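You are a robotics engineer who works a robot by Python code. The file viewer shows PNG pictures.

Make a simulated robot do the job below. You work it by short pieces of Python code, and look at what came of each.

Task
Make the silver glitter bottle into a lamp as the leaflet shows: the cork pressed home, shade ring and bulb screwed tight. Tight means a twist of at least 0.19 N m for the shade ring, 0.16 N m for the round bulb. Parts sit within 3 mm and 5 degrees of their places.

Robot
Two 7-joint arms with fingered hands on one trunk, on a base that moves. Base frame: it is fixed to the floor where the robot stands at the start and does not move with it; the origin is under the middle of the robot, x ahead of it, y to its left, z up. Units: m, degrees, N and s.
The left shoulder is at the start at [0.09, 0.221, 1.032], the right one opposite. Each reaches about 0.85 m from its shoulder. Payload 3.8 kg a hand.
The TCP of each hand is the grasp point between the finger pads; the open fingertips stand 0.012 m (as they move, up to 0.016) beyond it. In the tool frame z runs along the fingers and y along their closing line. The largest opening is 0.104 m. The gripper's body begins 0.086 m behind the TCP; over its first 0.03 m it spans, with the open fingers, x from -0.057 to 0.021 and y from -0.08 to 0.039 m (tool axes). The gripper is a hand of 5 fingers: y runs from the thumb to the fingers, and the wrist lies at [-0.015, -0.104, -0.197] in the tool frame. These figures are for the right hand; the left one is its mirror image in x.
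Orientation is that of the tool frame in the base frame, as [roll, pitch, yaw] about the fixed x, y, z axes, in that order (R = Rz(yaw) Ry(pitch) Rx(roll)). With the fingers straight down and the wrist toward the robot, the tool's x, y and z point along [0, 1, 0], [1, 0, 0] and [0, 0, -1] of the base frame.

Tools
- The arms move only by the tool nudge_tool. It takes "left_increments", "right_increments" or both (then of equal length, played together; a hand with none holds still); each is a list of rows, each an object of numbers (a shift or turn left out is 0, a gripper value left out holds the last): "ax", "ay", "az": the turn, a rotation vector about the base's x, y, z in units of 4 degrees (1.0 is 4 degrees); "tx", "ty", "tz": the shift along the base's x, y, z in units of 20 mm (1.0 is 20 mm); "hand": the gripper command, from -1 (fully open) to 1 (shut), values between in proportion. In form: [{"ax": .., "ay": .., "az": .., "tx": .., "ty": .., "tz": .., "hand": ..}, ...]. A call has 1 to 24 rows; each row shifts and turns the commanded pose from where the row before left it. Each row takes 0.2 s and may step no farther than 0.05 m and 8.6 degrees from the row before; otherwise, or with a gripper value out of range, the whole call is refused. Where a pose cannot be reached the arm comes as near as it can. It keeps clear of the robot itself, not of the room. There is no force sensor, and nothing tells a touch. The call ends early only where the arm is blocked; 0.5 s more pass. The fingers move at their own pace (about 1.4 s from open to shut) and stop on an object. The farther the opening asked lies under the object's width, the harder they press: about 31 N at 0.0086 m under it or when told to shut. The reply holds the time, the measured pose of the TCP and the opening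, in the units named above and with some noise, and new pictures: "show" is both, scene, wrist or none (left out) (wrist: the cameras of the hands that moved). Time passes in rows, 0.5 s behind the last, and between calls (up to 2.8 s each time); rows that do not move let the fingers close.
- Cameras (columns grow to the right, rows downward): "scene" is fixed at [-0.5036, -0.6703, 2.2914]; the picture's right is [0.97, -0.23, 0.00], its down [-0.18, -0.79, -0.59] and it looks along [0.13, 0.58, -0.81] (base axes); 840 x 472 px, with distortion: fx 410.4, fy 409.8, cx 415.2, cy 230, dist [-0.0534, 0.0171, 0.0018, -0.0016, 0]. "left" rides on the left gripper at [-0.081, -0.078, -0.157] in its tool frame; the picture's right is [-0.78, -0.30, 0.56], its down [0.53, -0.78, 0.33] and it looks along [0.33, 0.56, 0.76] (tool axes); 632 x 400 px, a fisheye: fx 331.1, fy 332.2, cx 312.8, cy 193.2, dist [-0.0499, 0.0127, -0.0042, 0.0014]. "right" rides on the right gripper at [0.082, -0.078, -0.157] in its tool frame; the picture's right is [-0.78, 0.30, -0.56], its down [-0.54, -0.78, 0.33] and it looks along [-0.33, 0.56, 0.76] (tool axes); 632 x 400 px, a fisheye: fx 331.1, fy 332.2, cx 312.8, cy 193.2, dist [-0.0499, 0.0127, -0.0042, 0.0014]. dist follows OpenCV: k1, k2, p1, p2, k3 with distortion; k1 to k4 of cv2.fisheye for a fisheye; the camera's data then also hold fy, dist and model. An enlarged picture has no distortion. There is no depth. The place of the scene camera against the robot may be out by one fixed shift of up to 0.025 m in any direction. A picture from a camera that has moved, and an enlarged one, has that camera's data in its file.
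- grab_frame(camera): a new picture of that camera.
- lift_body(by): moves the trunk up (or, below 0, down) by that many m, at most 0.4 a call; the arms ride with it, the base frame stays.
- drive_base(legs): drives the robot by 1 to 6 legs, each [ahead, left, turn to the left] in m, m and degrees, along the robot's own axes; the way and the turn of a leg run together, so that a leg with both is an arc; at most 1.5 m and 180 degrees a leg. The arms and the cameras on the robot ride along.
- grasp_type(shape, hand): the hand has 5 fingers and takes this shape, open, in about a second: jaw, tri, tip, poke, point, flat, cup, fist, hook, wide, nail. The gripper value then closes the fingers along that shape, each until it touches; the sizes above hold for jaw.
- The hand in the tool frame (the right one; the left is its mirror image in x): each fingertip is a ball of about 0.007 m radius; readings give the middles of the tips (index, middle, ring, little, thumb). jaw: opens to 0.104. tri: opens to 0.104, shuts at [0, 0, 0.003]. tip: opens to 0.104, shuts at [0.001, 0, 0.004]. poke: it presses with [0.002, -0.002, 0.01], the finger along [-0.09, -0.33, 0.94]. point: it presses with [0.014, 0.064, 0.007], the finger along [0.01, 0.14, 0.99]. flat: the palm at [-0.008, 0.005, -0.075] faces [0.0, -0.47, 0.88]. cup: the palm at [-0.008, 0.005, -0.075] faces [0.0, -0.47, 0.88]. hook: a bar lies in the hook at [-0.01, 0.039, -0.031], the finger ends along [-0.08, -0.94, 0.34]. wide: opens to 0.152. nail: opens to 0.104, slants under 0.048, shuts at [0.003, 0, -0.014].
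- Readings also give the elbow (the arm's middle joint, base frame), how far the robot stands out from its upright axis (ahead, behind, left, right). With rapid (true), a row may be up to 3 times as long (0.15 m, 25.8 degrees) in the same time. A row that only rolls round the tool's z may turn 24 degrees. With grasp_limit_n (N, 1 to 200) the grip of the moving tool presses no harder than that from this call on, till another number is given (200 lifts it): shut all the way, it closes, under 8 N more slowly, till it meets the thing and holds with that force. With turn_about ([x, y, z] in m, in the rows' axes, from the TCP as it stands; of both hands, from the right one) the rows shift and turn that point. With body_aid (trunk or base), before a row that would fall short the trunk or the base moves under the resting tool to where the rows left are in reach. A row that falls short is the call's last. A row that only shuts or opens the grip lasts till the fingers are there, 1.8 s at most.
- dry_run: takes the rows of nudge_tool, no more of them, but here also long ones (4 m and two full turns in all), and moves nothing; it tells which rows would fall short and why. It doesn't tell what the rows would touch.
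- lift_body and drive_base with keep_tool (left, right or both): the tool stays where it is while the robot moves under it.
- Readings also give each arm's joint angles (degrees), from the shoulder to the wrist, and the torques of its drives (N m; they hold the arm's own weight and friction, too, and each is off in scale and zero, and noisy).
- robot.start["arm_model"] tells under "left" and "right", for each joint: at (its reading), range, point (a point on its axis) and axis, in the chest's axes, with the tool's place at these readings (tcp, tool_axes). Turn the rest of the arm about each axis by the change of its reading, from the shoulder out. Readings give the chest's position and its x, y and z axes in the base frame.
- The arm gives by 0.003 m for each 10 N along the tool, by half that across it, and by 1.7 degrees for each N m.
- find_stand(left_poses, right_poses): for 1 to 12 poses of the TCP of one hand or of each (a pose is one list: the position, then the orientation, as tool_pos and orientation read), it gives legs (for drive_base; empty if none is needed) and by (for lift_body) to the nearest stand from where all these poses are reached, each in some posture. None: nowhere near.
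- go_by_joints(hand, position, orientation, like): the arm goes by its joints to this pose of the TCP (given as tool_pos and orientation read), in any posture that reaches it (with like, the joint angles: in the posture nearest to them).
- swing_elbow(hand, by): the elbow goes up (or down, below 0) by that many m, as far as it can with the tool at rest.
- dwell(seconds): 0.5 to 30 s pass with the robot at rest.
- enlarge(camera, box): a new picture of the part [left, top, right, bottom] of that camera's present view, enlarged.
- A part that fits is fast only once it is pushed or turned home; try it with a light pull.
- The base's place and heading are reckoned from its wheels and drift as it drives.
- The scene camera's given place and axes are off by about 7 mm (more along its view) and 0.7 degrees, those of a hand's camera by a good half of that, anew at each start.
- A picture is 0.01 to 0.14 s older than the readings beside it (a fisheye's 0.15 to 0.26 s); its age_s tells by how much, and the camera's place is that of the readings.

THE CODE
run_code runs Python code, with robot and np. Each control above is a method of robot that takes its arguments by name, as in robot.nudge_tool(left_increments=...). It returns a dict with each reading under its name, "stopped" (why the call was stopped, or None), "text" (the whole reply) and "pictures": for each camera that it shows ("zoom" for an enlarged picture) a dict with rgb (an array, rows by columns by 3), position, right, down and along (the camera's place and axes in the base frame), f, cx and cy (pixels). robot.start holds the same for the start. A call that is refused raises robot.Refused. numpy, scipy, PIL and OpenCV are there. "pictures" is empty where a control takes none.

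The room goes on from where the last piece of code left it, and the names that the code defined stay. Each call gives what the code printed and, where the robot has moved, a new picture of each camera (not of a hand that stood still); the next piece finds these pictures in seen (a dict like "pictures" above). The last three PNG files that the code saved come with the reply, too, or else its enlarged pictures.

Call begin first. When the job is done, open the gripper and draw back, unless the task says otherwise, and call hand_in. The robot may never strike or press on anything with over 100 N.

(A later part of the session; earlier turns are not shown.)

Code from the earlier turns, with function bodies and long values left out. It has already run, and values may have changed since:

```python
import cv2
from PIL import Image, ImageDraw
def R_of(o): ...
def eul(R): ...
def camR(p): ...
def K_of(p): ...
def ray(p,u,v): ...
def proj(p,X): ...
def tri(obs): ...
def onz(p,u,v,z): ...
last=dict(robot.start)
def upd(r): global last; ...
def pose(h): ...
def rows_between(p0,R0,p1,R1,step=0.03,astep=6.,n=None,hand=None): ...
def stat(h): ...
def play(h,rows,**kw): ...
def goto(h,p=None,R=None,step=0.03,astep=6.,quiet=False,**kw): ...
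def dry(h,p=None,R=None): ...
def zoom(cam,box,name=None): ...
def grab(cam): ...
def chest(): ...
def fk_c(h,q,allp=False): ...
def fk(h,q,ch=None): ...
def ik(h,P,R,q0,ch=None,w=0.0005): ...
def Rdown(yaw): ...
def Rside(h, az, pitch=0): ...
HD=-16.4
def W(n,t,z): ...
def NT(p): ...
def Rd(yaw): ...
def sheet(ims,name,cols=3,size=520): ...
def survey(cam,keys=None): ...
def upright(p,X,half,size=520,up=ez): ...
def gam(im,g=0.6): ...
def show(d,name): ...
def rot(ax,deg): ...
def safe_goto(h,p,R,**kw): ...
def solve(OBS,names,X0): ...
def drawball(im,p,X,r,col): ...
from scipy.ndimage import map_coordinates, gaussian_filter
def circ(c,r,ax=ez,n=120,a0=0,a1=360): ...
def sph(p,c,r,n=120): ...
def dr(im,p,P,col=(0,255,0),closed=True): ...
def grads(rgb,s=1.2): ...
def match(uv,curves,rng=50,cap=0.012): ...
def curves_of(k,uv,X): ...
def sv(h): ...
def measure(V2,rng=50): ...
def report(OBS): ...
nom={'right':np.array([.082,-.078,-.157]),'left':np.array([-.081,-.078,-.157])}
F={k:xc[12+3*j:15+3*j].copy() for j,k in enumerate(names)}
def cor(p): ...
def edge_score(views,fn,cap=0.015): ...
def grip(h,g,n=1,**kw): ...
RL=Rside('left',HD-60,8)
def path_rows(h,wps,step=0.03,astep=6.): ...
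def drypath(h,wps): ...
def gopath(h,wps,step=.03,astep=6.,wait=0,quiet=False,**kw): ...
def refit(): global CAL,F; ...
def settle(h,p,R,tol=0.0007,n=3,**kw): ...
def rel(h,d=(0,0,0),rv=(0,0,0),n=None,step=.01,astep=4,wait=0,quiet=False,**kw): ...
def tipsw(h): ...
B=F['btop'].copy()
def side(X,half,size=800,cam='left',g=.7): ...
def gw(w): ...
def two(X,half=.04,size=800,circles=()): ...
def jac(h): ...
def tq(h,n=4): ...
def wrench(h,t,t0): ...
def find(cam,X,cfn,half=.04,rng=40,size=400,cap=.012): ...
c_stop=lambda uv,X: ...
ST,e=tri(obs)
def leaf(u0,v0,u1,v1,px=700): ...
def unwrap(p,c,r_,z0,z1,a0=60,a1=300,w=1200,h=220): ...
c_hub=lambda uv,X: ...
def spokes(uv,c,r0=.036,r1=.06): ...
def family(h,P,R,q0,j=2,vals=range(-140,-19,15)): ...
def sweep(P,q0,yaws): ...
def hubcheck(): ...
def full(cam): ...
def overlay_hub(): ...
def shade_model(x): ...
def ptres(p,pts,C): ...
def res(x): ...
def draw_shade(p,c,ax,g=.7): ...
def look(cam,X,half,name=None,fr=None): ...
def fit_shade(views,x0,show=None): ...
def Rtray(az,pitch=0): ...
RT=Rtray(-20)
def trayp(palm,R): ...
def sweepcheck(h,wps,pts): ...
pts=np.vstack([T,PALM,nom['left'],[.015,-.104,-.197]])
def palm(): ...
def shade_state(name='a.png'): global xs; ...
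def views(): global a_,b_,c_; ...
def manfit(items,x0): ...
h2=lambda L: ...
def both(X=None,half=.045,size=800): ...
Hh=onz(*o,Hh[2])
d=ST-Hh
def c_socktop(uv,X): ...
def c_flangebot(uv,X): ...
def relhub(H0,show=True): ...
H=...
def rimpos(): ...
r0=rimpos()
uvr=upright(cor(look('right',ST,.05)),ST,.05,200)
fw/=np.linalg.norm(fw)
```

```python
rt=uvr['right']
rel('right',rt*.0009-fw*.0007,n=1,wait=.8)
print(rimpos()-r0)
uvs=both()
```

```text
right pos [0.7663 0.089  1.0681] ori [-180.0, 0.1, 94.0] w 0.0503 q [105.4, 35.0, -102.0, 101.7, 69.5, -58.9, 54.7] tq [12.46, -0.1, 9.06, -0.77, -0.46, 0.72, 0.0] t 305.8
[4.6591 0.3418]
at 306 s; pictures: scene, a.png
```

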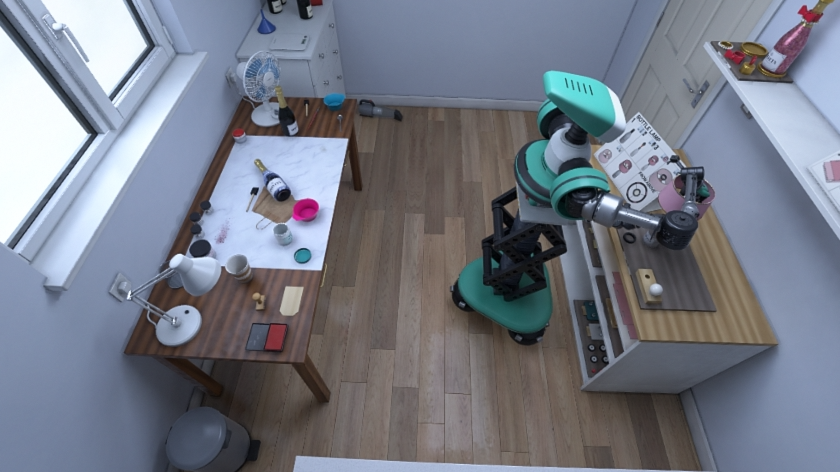

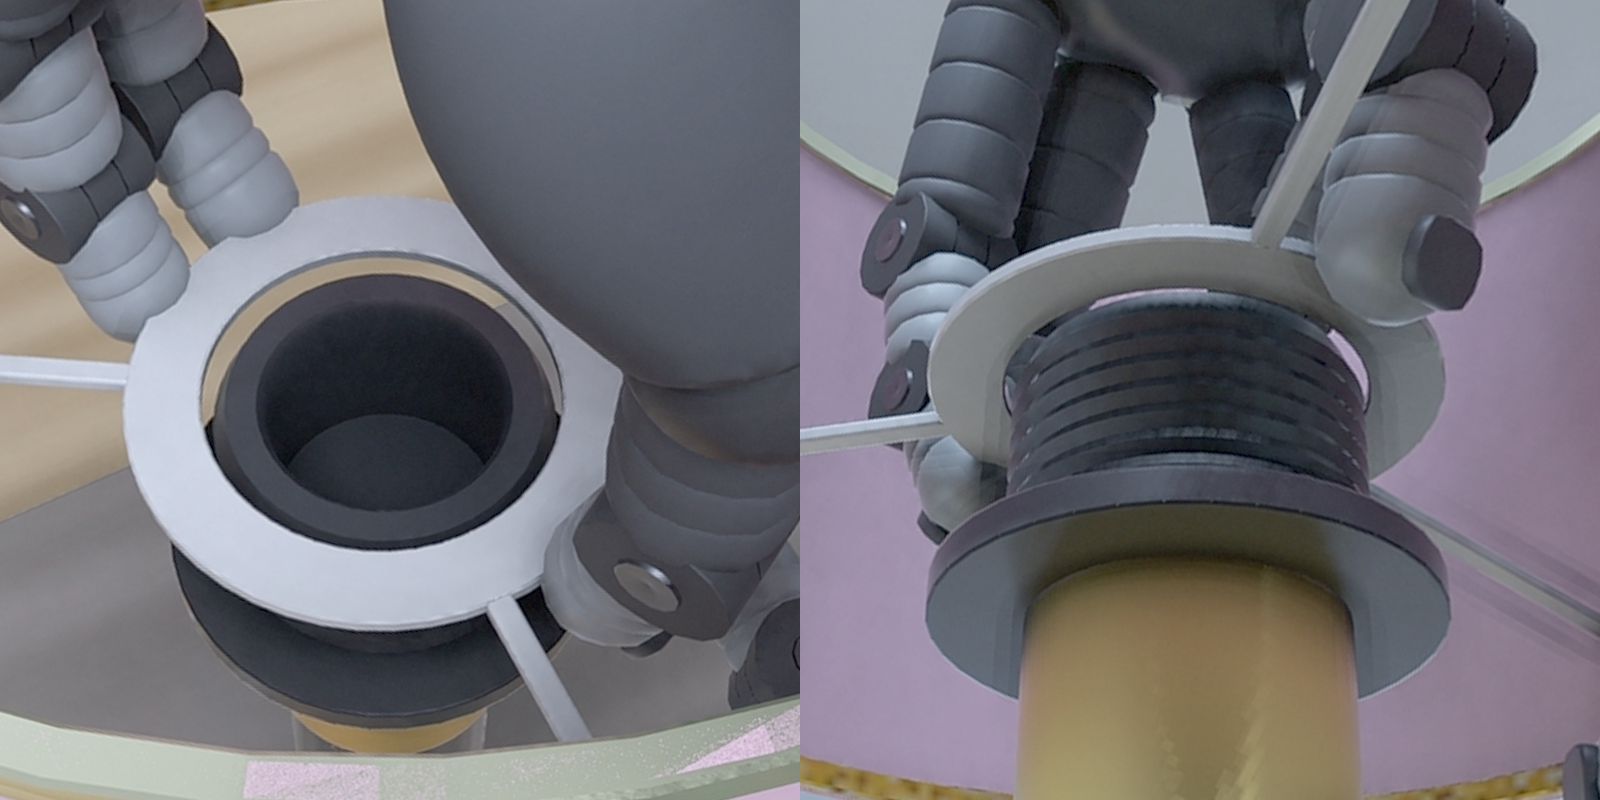

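```python
r0=rimpos()
for i in range(5):
    rel('right',[0,0,-.0015],n=1,wait=.6,quiet=True)
    r1=rimpos(); print(pose('right')[0],r1-r0,last['right_width'])
    if np.abs(r1-r0).max()>3: break
uvs=both()
```

```text
[0.7652 0.0866 1.0677] [-1.9865 -0.5085] 0.0503
[0.7658 0.0872 1.0661] [-3.7568 -0.8332] 0.0503
at 308 s; pictures: scene, right, a.png
```

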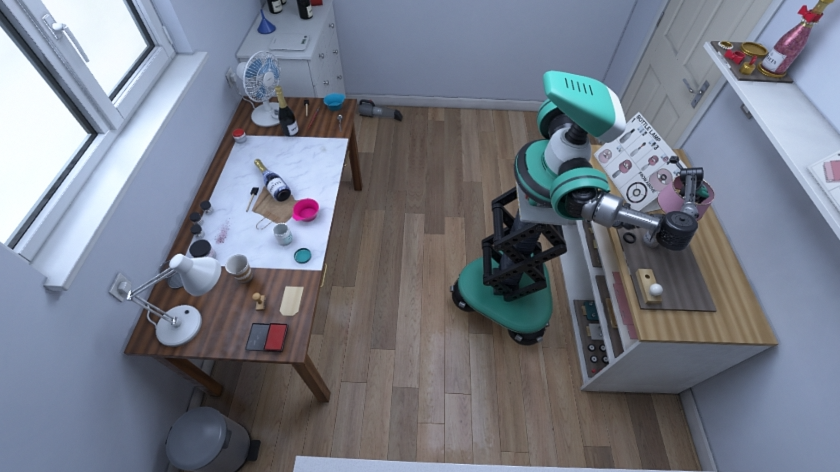

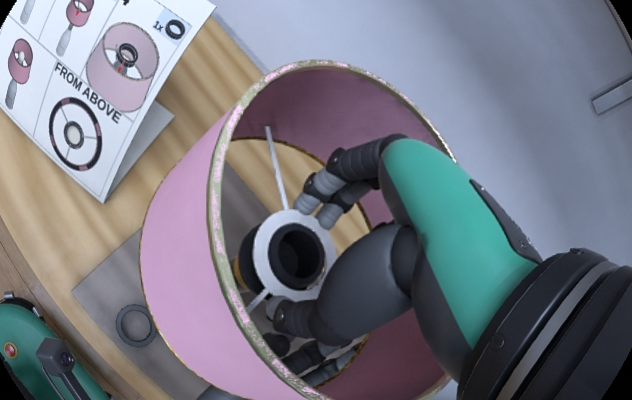

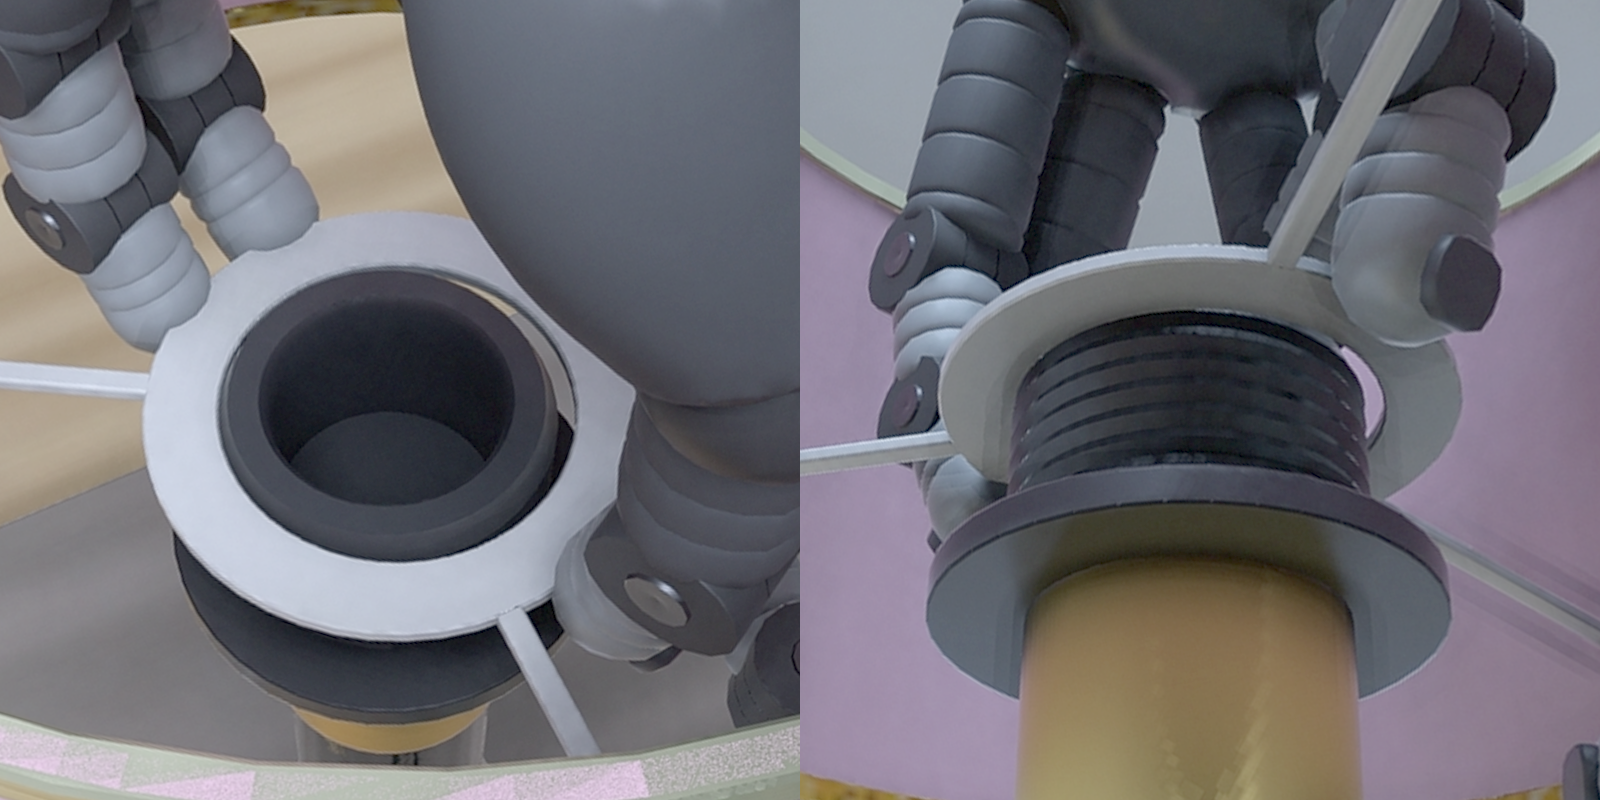

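```python
rel('left',[0,0,-.028],step=.007,quiet=True)
r0=rimpos()
rel('right',-rt*.0007+[0,0,-.001],n=1,wait=.6,quiet=True)
for i in range(5):
    r1=rimpos(); print(pose('right')[0],r1-r0,last['right_width'])
    if np.abs(r1-r0).max()>6: break
    rel('right',[0,0,-.002],n=1,wait=.6,quiet=True)
print(rimpos()-r0); uvs=both(ST-[0,0,.01])
```

```text
[0.7655 0.0869 1.0639] [1.7592 0.2482] 0.0503
[0.7656 0.0872 1.0626] [4.4795 0.6967] 0.0503
[0.7651 0.0877 1.0612] [ 0.9711 -0.153 ] 0.0503
[0.7645 0.0879 1.0596] [3.4066 0.2802] 0.0503
[0.7641 0.0885 1.0562] [4.2798 0.3   ] 0.0503
[ 2.7347 -0.0387]
at 316 s; pictures: scene, right, left, a.png
```

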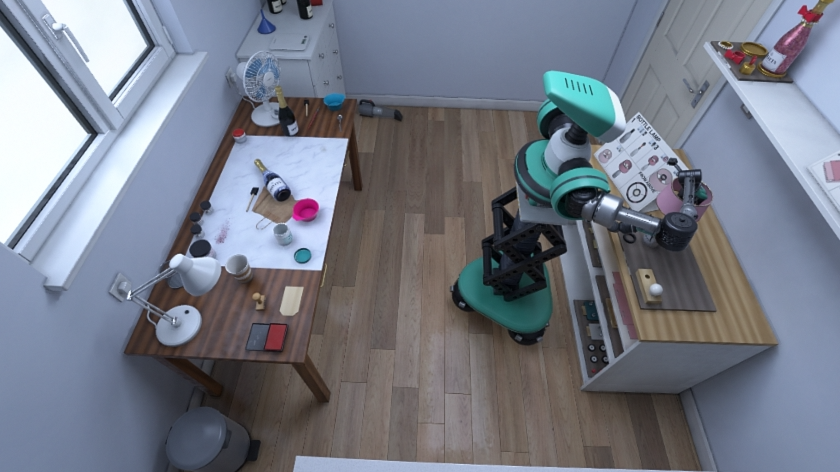

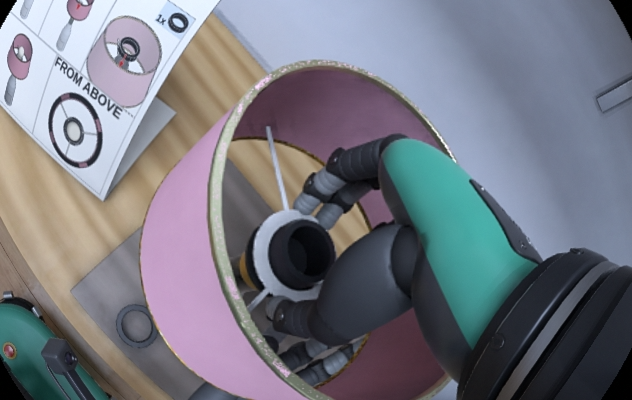

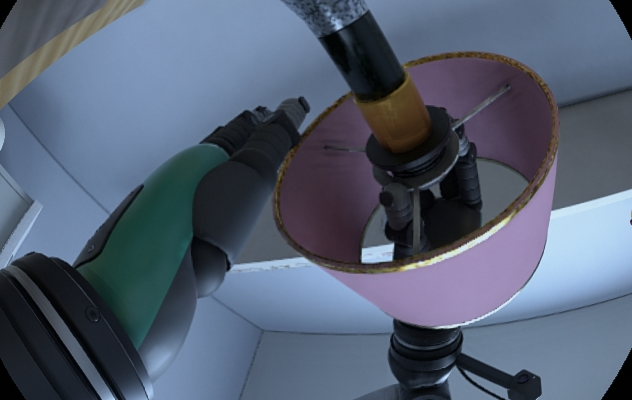

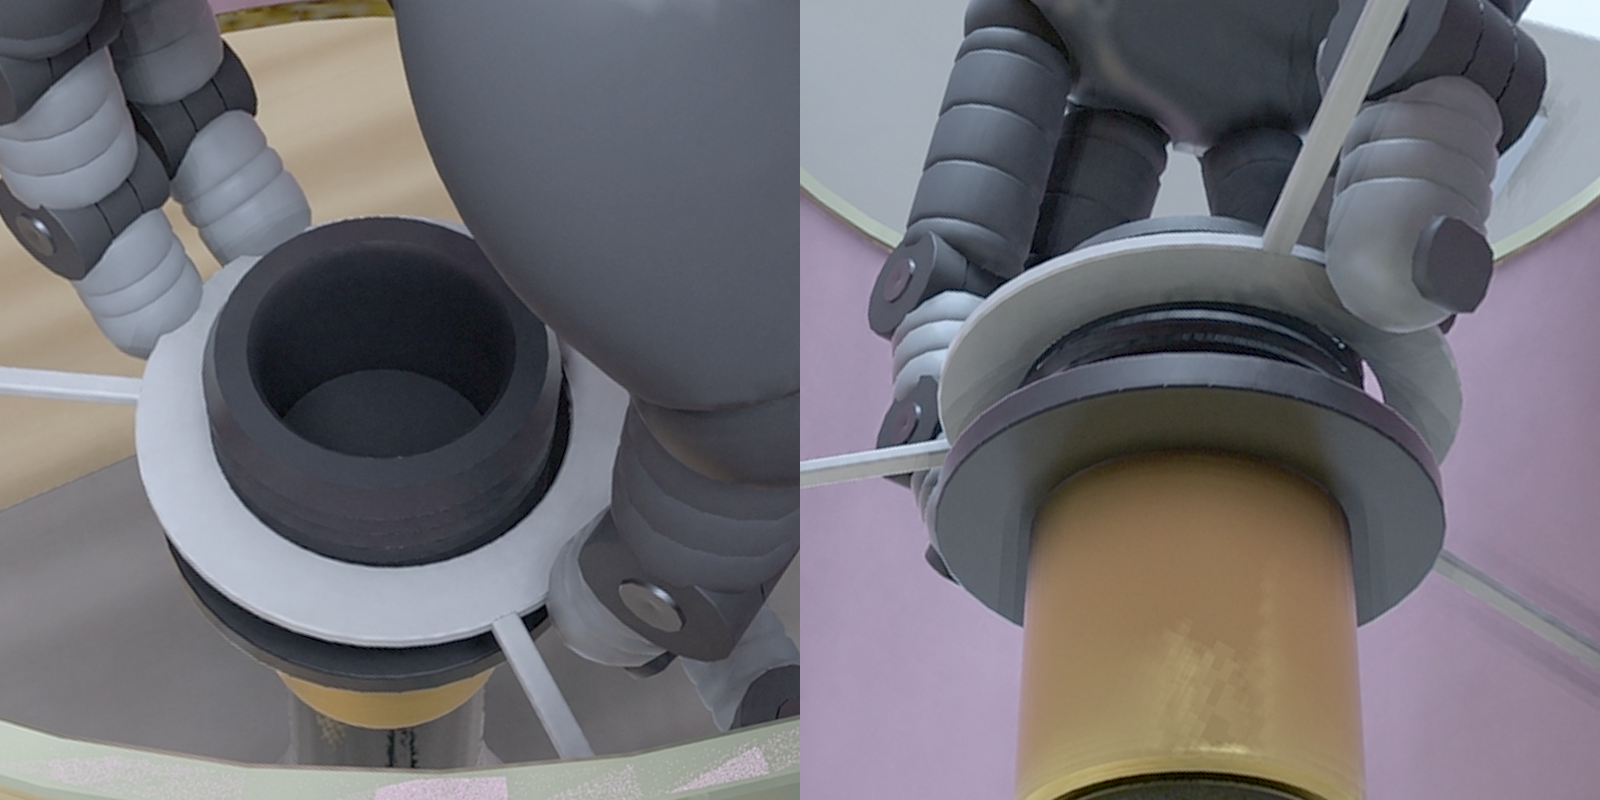

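```python
rel('right',-rt*.0005+[0,0,-.010],step=.002,wait=.6)
uv,im1=side(ST-[0,0,.02],.045,600,g=.55)
grip('right',gw(.056),n=2); grip('right',gw(.066),n=2); upd(robot.dwell(seconds=.8))
uv,im2=side(ST-[0,0,.02],.045,600,g=.55); uv,im3=side(ST-[0,0,.02],.045,600,'right',g=.6)
sheet([im1,im2,im3],'a.png',3,600)
```

```text
right pos [0.7664 0.0899 1.0456] ori [-180.0, 0.1, 94.0] w 0.05 q [102.9, 35.0, -103.0, 101.9, 66.2, -57.3, 56.3] tq [12.6, -0.1, 9.33, -0.64, -0.49, 0.64, -0.03] t 318.2
at 321 s; pictures: scene, right, a.png
```

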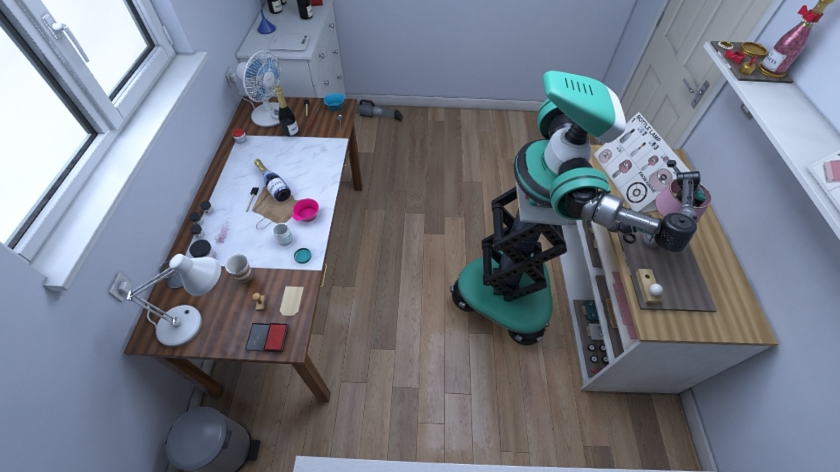

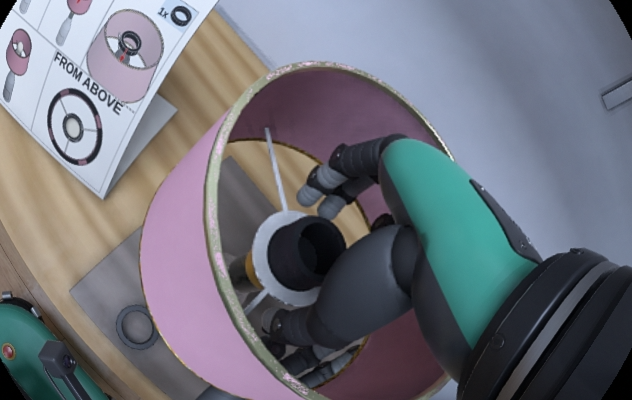

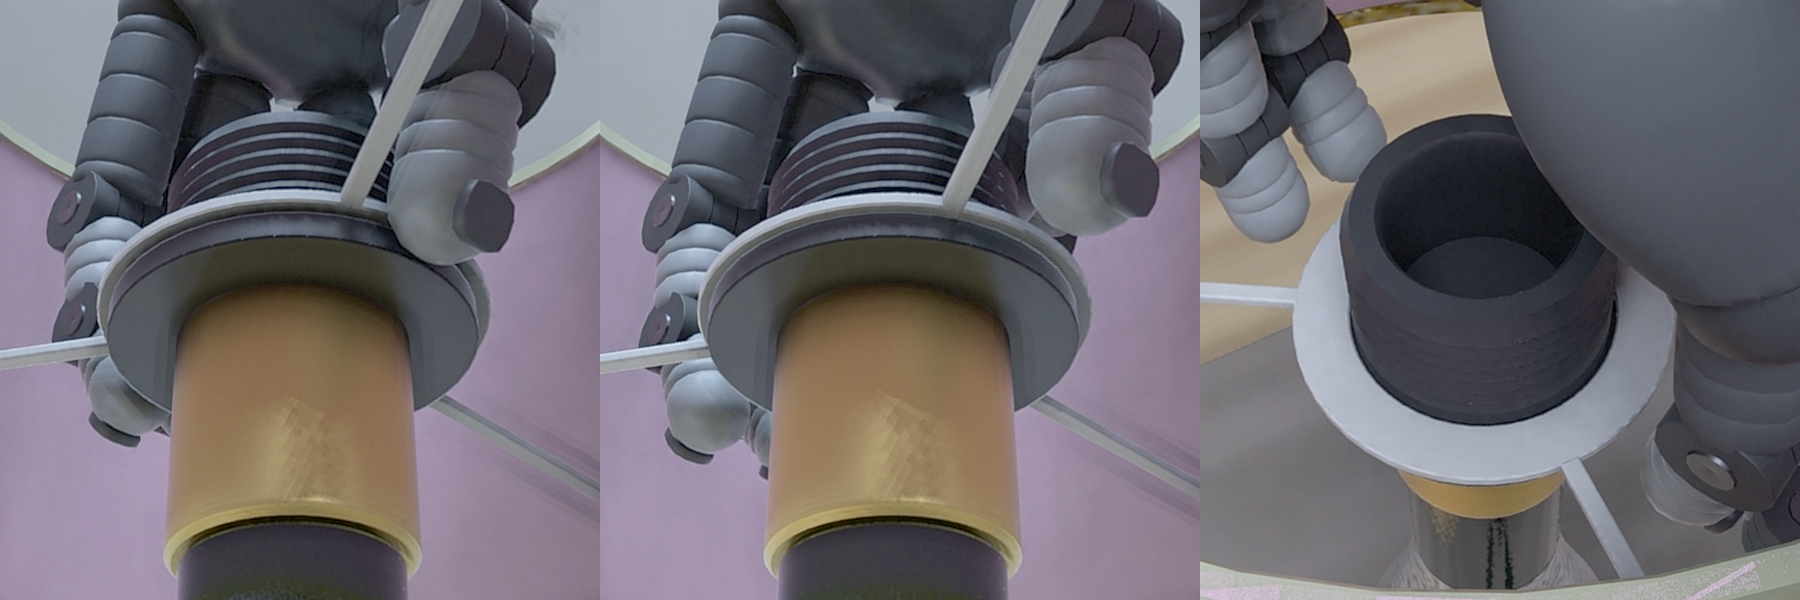

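```python
rel('right',[0,0,.125],step=.012,wait=.8)
o,im1=find('right',ST,c_stop,half=.05,size=600); print(onz(*o,ST[2]))
HB=ST-[0,0,.0253]; print('spoke',spokes(cor(look('right',HB,.07)),HB,.036,.055))
gopath('left',[(trayp(W(0.615,0.228,0.94),RT),RT),(trayp(W(0.50,0.29,0.92),RT),RT)],step=.015,wait=.8)
uv,im2=side(ST-[0,0,.03],.13,800,g=.7)
sheet([im1,im2],'a.png',2,800)
RP=Rside('left',HD-30,8)
wps=[(W(0.50,0.45,0.92),RL),(W(0.47,0.66,0.96),RP)]
print(drypath('left',wps)); xs=np.r_[HB,0,0]; sweepcheck('left',wps,pts)
```

```text
right pos [0.7648 0.0892 1.1674] ori [-180.0, 0.1, 94.0] w 0.0664 q [112.8, 34.3, -95.4, 98.1, 80.6, -67.3, 47.8] tq [11.94, -0.33, 8.5, -1.25, -0.41, 0.71, -0.03] t 324.5
[0.7643 0.088  1.0654]
spoke 59.0
left pos [0.5916 0.1277 0.9892] ori [-28.1, 0.0, -126.2] w 0.0 q [-1.6, 16.0, -59.9, 93.4, 50.4, 54.3, 129.0] tq [4.84, -4.36, 0.91, 6.43, -0.74, 0.69, 0.18] t 328.3
every row is in reach
left fingertips at the last pose, as now bent (base frame): [[0.692, 0.582, 0.974], [0.7, 0.589, 0.951], [0.689, 0.588, 0.93], [0.662, 0.583, 0.909], [0.651, 0.569, 1.006]]
bottle axis 0.10312269927645934 rim 0.09862910646038696 zmin 0.859629761372342
at 328 s; pictures: scene, right, left, a.png
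```

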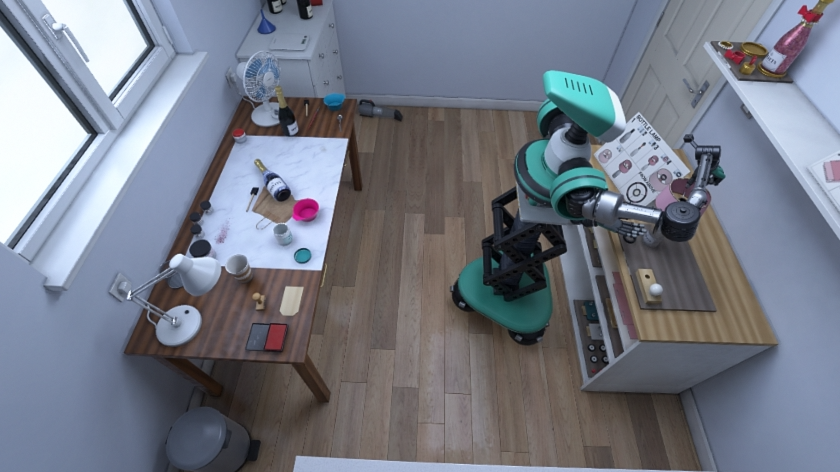

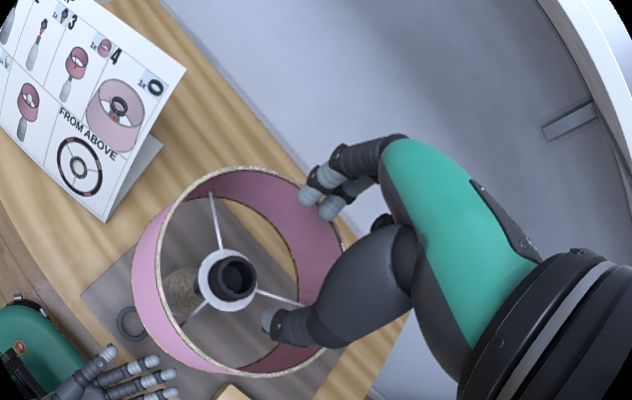

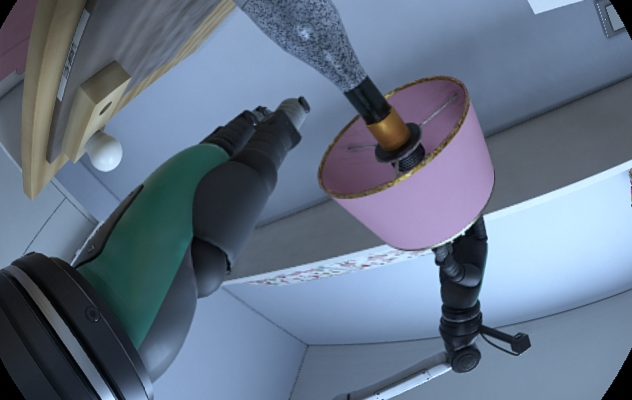

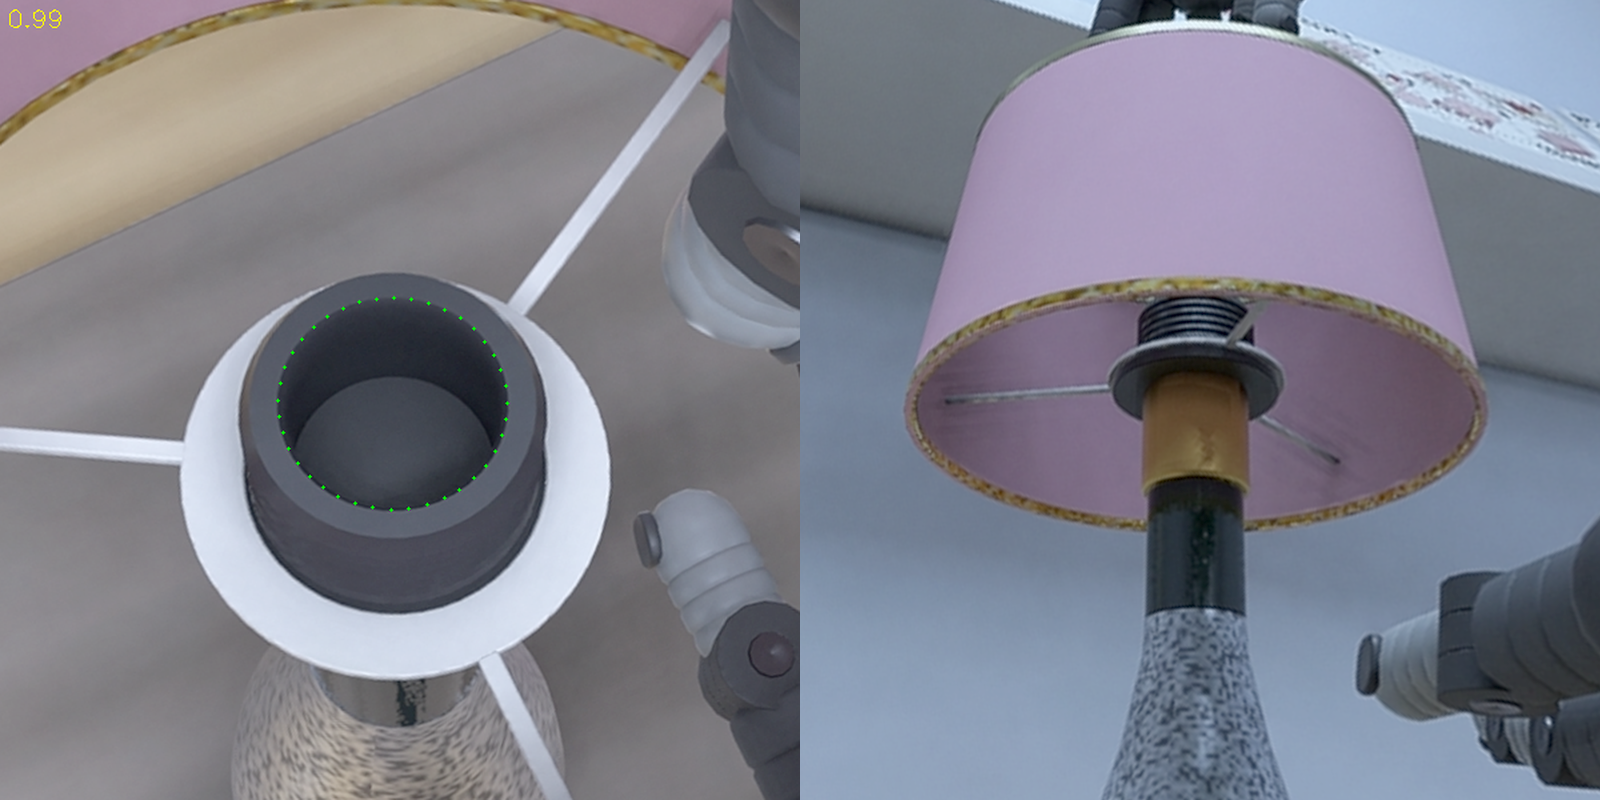

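```python
gopath('left',wps,step=.025)
upd(robot.grasp_type(shape='jaw',hand='left'))
RG=F['ring'].copy(); YR=-72
def clear_arm(q,label=''):
    P,R,pts_,_=fk('right',q)
    def d_shade(X):
        r_=np.linalg.norm(X[:2]-ST[:2]); dz=max(1.018-X[2],X[2]-1.118,0); return np.hypot(max(r_-.089,0),dz)
    fore=min(d_shade(pts_[3]+(pts_[5]-pts_[3])*s) for s in np.linspace(0,1,15))
    print(label,np.round(q),'elbow',NT(pts_[3]),'to shade: forearm axis %.3f wrist %.3f cam %.3f'%(fore,d_shade(pts_[5]),d_shade(P+R@nom['right'])))
wpsR=[(W(0.55,0.27,1.17),Rd(-20)),(W(0.52,0.30,1.02),Rd(-60)),(W(0.53,0.315,0.84),Rd(YR)),(np.r_[RG[:2],0.815],Rd(YR)),(np.r_[RG[:2],0.785],Rd(YR))]
print(drypath('right',wpsR))
q=np.array(last['right_joint angles'])
for p,R in wpsR:
    q,e,a=ik('right',p,R,q); clear_arm(q,'%.3f %.1f'%(e,a))
```

```text
left pos [0.6383 0.5012 0.9555] ori [180.0, 81.8, 133.5] w 0.0 q [-66.7, 21.8, 17.4, 131.7, 54.4, 20.7, 59.8] tq [-2.58, 1.54, 3.24, 5.57, -0.23, 1.19, -0.11] t 334.4
every row is in reach
right fingertips at the last pose, as now bent (base frame): [[0.694, 0.086, 0.784], [0.676, 0.086, 0.784], [0.659, 0.132, 0.843], [0.648, 0.133, 0.85], [0.683, 0.167, 0.785]]
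0.000 0.0 [126.  36. -97. 128.  84. -96. 109.] elbow [ 0.4143 -0.0354  1.3881] to shade: forearm axis 0.303 wrist 0.303 cam 0.245
0.000 0.0 [ 111.   12. -110.  117.   88. -103.  161.] elbow [0.4796 0.0759 1.3339] to shade: forearm axis 0.201 wrist 0.204 cam 0.117
0.000 0.0 [  89.    0. -123.   95.   77.  -94.  171.] elbow [0.491  0.1345 1.2181] to shade: forearm axis 0.132 wrist 0.161 cam 0.083
0.000 0.0 [  86.   -3. -125.   73.   75.  -88.  155.] elbow [0.4861 0.1525 1.1984] to shade: forearm axis 0.075 wrist 0.086 cam 0.056
0.000 0.0 [  82.   -5. -127.   68.   74.  -86.  155.] elbow [0.4801 0.1619 1.178 ] to shade: forearm axis 0.076 wrist 0.093 cam 0.082
at 335 s; pictures: scene, left
```

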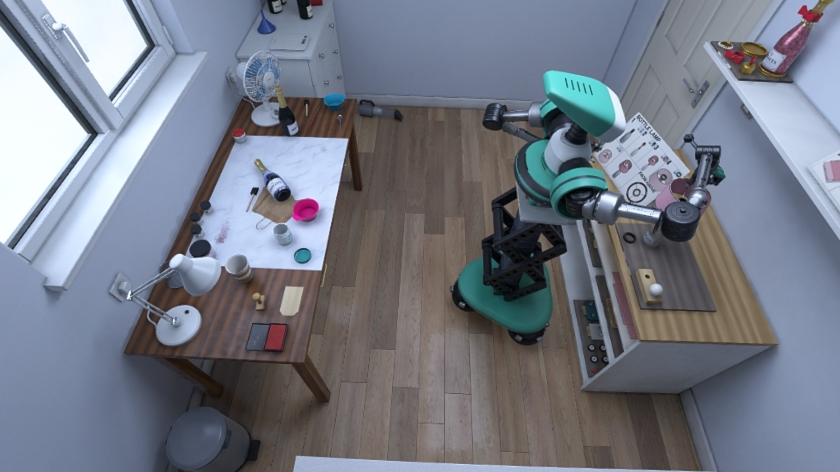

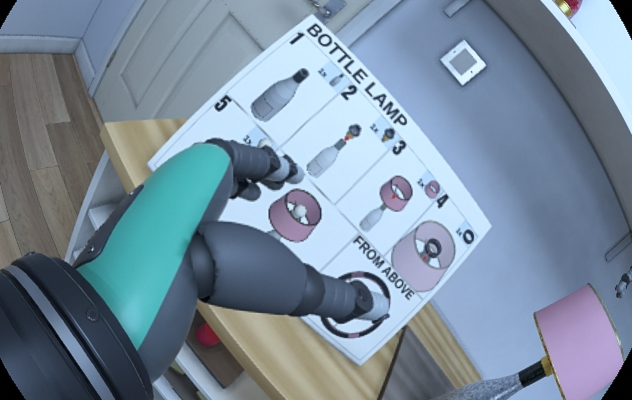

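```python
gopath('right',wpsR[:3],step=.025,astep=5,wait=.8); clear_arm(last['right_joint angles'])
c_ring=lambda uv,X:[circ(X,.0272),circ(X,.0202)]
o,im=find('right',RG,c_ring,half=.05,size=600); print(onz(*o,RG[2]),RG)
Image.fromarray(im).save('a.png')
```

```text
right pos [0.5974 0.1494 0.8386] ori [-179.7, 0.1, 1.6] w 0.0664 q [86.0, 3.2, -120.0, 95.6, 72.6, -97.0, 170.4] tq [10.52, -1.38, 6.63, 0.94, -0.1, -1.07, -0.05] t 342.6
 [  86.    3. -120.   96.   73.  -97.  170.] elbow [0.491  0.1203 1.2013] to shade: forearm axis 0.132 wrist 0.158 cam 0.080
[0.6839 0.1284 0.7853] [0.6832 0.1276 0.7853]
at 343 s; pictures: scene, right, a.png
```

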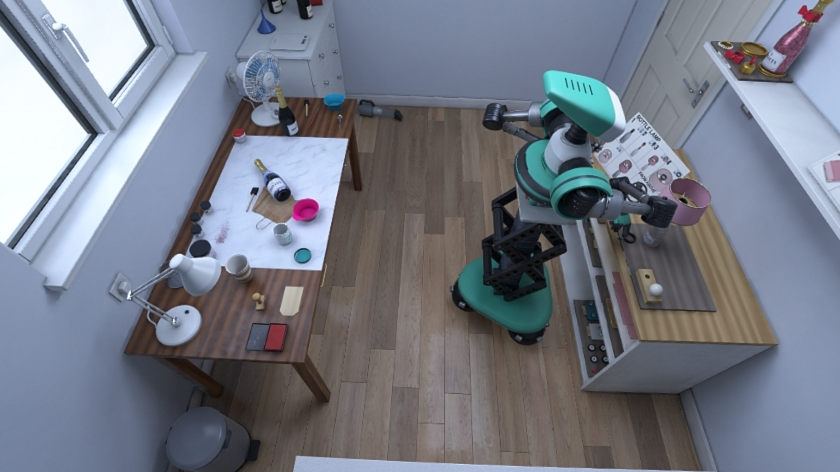

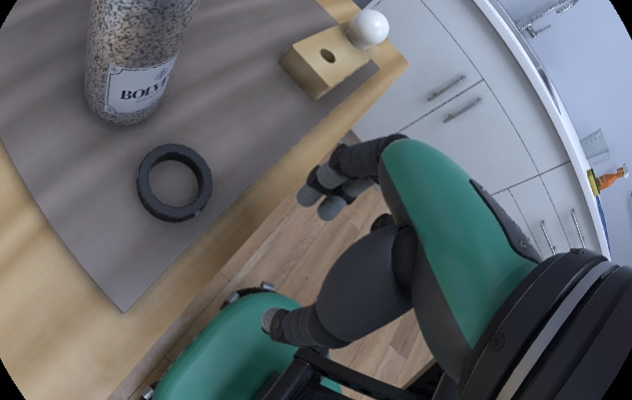

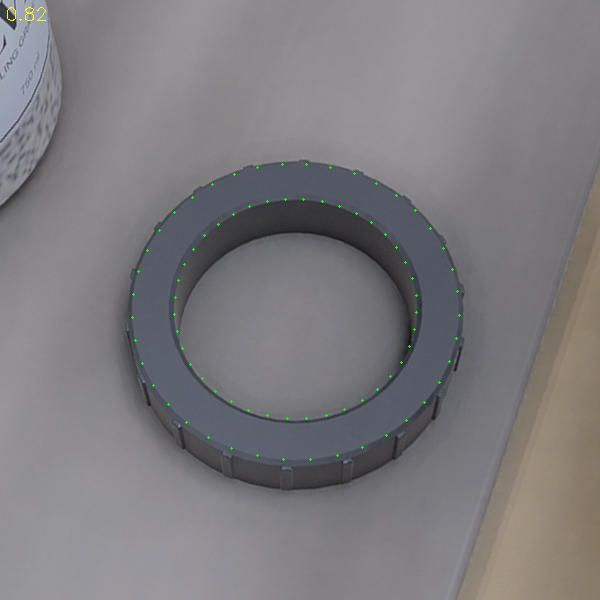

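```python
gopath('right',[(np.r_[RG[:2],0.812],Rd(YR))],step=.012,wait=.8); clear_arm(last['right_joint angles'])
o,im=find('right',RG,c_ring,half=.05,size=600); X=onz(*o,RG[2]); sc_=match(o[0],c_ring(o[0],X),2)[1]; print(X,sc_)
if sc_>.6 and np.linalg.norm(X-RG)<.004:
    RG=(X+RG)/2; tp,tR=pose('right'); e=RG-tR@[.001,0,0]-tp
    rel('right',[e[0]*.7,e[1]*.7,.7865-tp[2]],step=.005,wait=.8)
o,im2=find('right',RG,c_ring,half=.05,size=600); X=onz(*o,RG[2]); tp,tR=pose('right'); print(X,tR.T@(X-tp))
sheet([im,im2],'a.png',2,700)
```

```text
right pos [0.684  0.1283 0.8166] ori [179.6, -0.2, 1.6] w 0.0664 q [80.7, -0.3, -117.2, 73.5, 67.3, -94.0, 154.2] tq [11.62, -1.45, 6.0, 0.5, -0.3, -0.99, 0.0] t 348.7
 [  81.   -0. -117.   74.   67.  -94.  154.] elbow [0.4834 0.139  1.1753] to shade: forearm axis 0.076 wrist 0.088 cam 0.056
[0.6834 0.1272 0.7853] 0.8538446317055294
right pos [0.6826 0.1288 0.7861] ori [179.8, -0.1, 1.6] w 0.0664 q [75.2, -1.6, -116.7, 68.2, 63.0, -92.6, 152.9] tq [11.61, -2.78, 5.62, 0.73, -0.3, -0.97, -0.02] t 352.9
[0.6828 0.1276 0.7853] [0.0002 0.0012 0.0008]
at 354 s; pictures: scene, right, a.png
```

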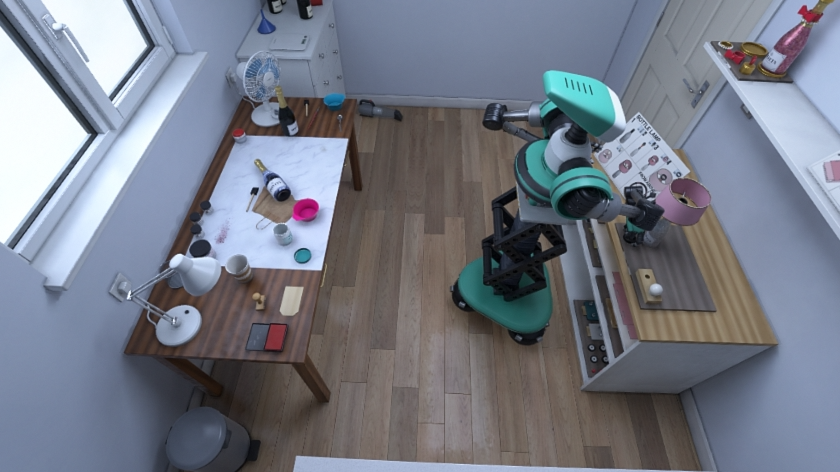

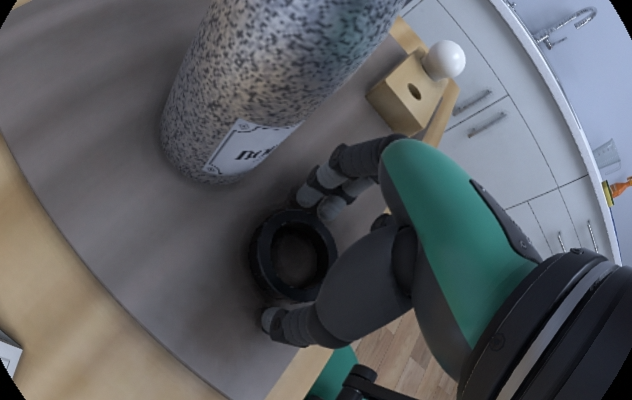

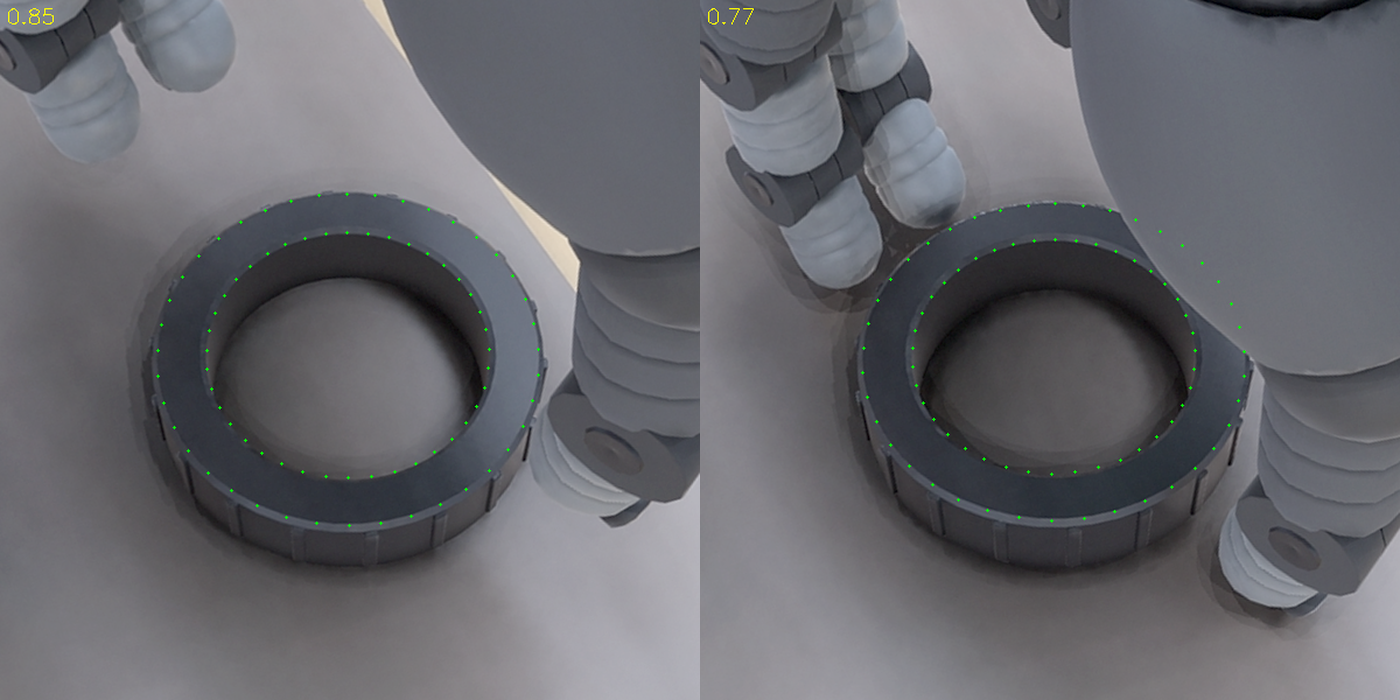

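```python
rel('right',[0,0,-.001],n=1,quiet=True)
grip('right',gw(.043),grasp_limit_n=5,n=3)
grip('right',gw(.039),grasp_limit_n=16,n=3); upd(robot.dwell(seconds=.6)); stat('right'); print(last['right_fingertips'])
o,im=find('right',RG,c_ring,half=.05,size=600); X=onz(*o,RG[2]); tp,tR=pose('right'); ring_t=tR.T@(X-tp); print(X,ring_t)
rel('right',[0,0,.025],step=.005,wait=.8); tp,tR=pose('right')
o,im2=find('right',tp+tR@ring_t,c_ring,half=.05,size=600); print(tR.T@(onz(*o,(tp+tR@ring_t)[2])-tp))
sheet([im,im2],'a.png',2,700)
```

```text
right pos [0.6832 0.1283 0.7846] ori [179.8, -0.1, 1.6] w 0.0463 q [75.1, -1.7, -116.7, 67.9, 63.0, -92.4, 152.8] tq [11.56, -2.52, 5.47, 0.54, -0.32, -0.93, -0.03] t 360.1
[[0.009, 0.03, 0.0045], [-0.0077, 0.0311, 0.0039], [-0.025, -0.0045, -0.065], [-0.0373, -0.005, -0.0698], [-0.0004, -0.0319, 0.003]]
[0.6827 0.1282 0.7853] [-0.0005  0.     -0.0008]
right pos [0.683  0.1283 0.8089] ori [179.8, -0.1, 1.6] w 0.0465 q [77.8, 0.4, -114.8, 72.6, 63.8, -95.2, 153.4] tq [11.47, -2.15, 5.95, 0.69, -0.31, -0.96, -0.05] t 363.9
[-0.0005  0.0004 -0.0007]
at 365 s; pictures: scene, right, a.png
```

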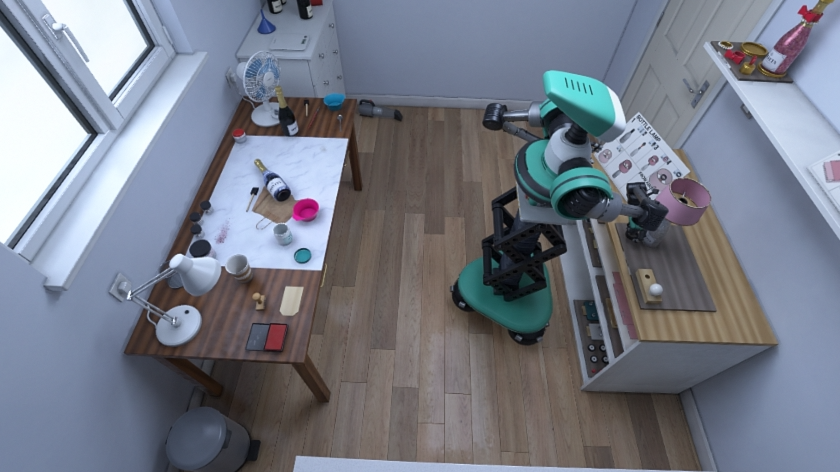

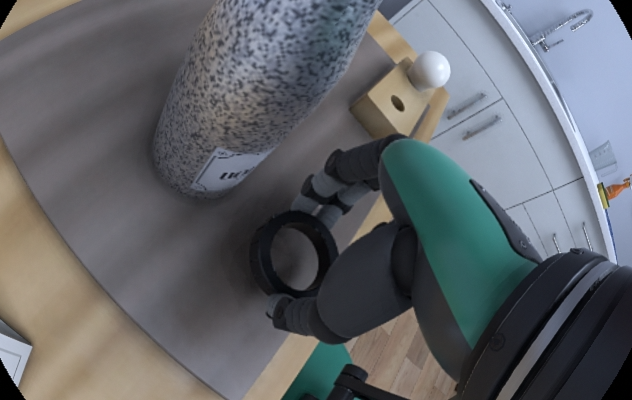

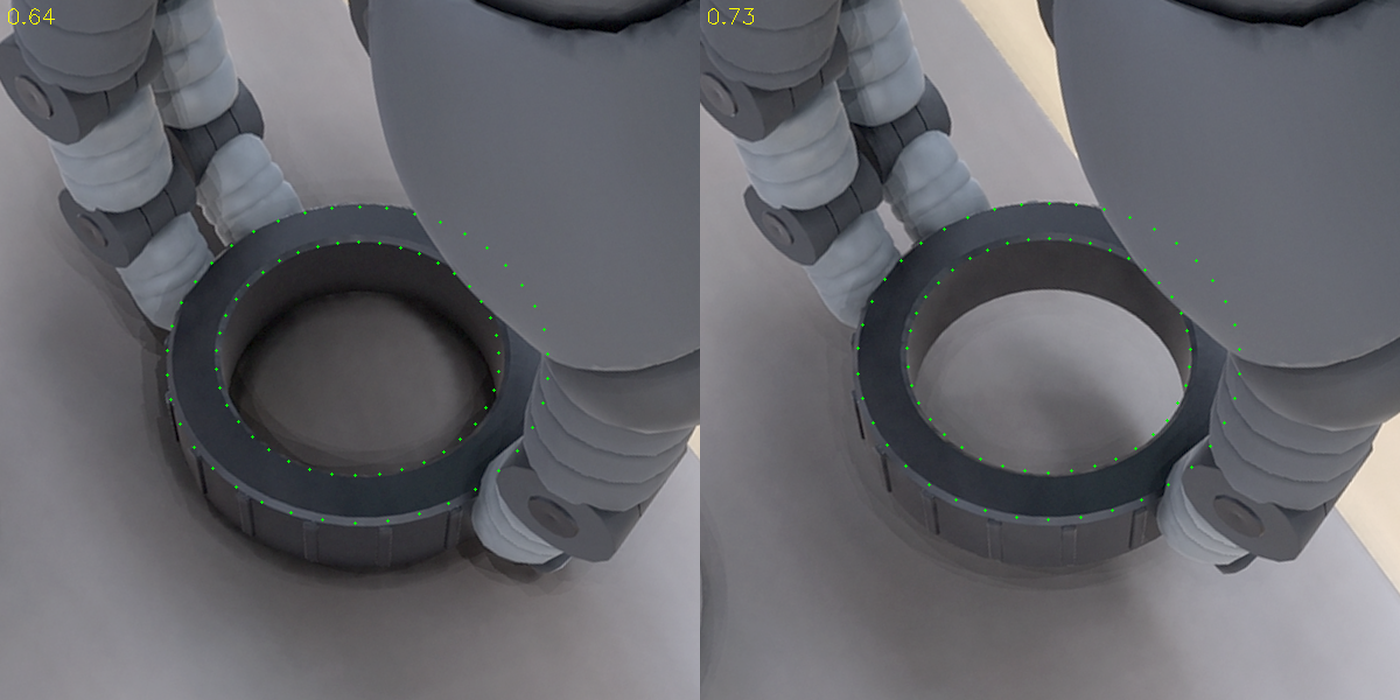

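```python
gopath('right',[(W(0.535,0.315,0.84),Rd(YR)),(W(0.52,0.30,1.02),Rd(-60)),(W(0.55,0.27,1.17),Rd(-20)),(np.r_[ST[:2],1.165],Rd(10))],step=.025,astep=5,wait=.8)
o,im1=find('right',ST,c_stop,half=.05,size=600); print(onz(*o,ST[2]))
B=np.r_[0.7644,0.0873,B[2]]
pg=np.array([B[0],B[1],0.858])+RL[:,2]*0.002; pre=pg-RL[:,2]*0.12
gopath('left',[(W(0.52,0.46,0.91),RL),(pre,RL)],step=.025,wait=.8)
uv,im2=side(B-[0,0,.04],.11,600); dr(im2,uv,np.array([B-[0,0,.23],B+[0,0,.1]]),(255,0,0),False)
sheet([im1,im2],'a.png',2,700)
```

```text
right pos [0.7642 0.087  1.1644] ori [179.8, 0.2, 83.4] w 0.0461 q [116.7, 31.9, -100.1, 98.9, 78.3, -69.9, 61.2] tq [12.02, 0.08, 8.67, -1.89, -0.51, 0.55, -0.01] t 374.6
[0.7654 0.0878 1.0654]
left pos [0.7338 0.1999 0.8777] ori [179.9, 82.2, 103.7] w 0.0967 q [-10.0, 20.4, -22.3, 100.1, 44.2, 4.0, 54.8] tq [6.17, 1.15, 1.97, 6.89, -0.05, 1.07, 0.08] t 380.5
at 381 s; pictures: scene, right, left, a.png
```

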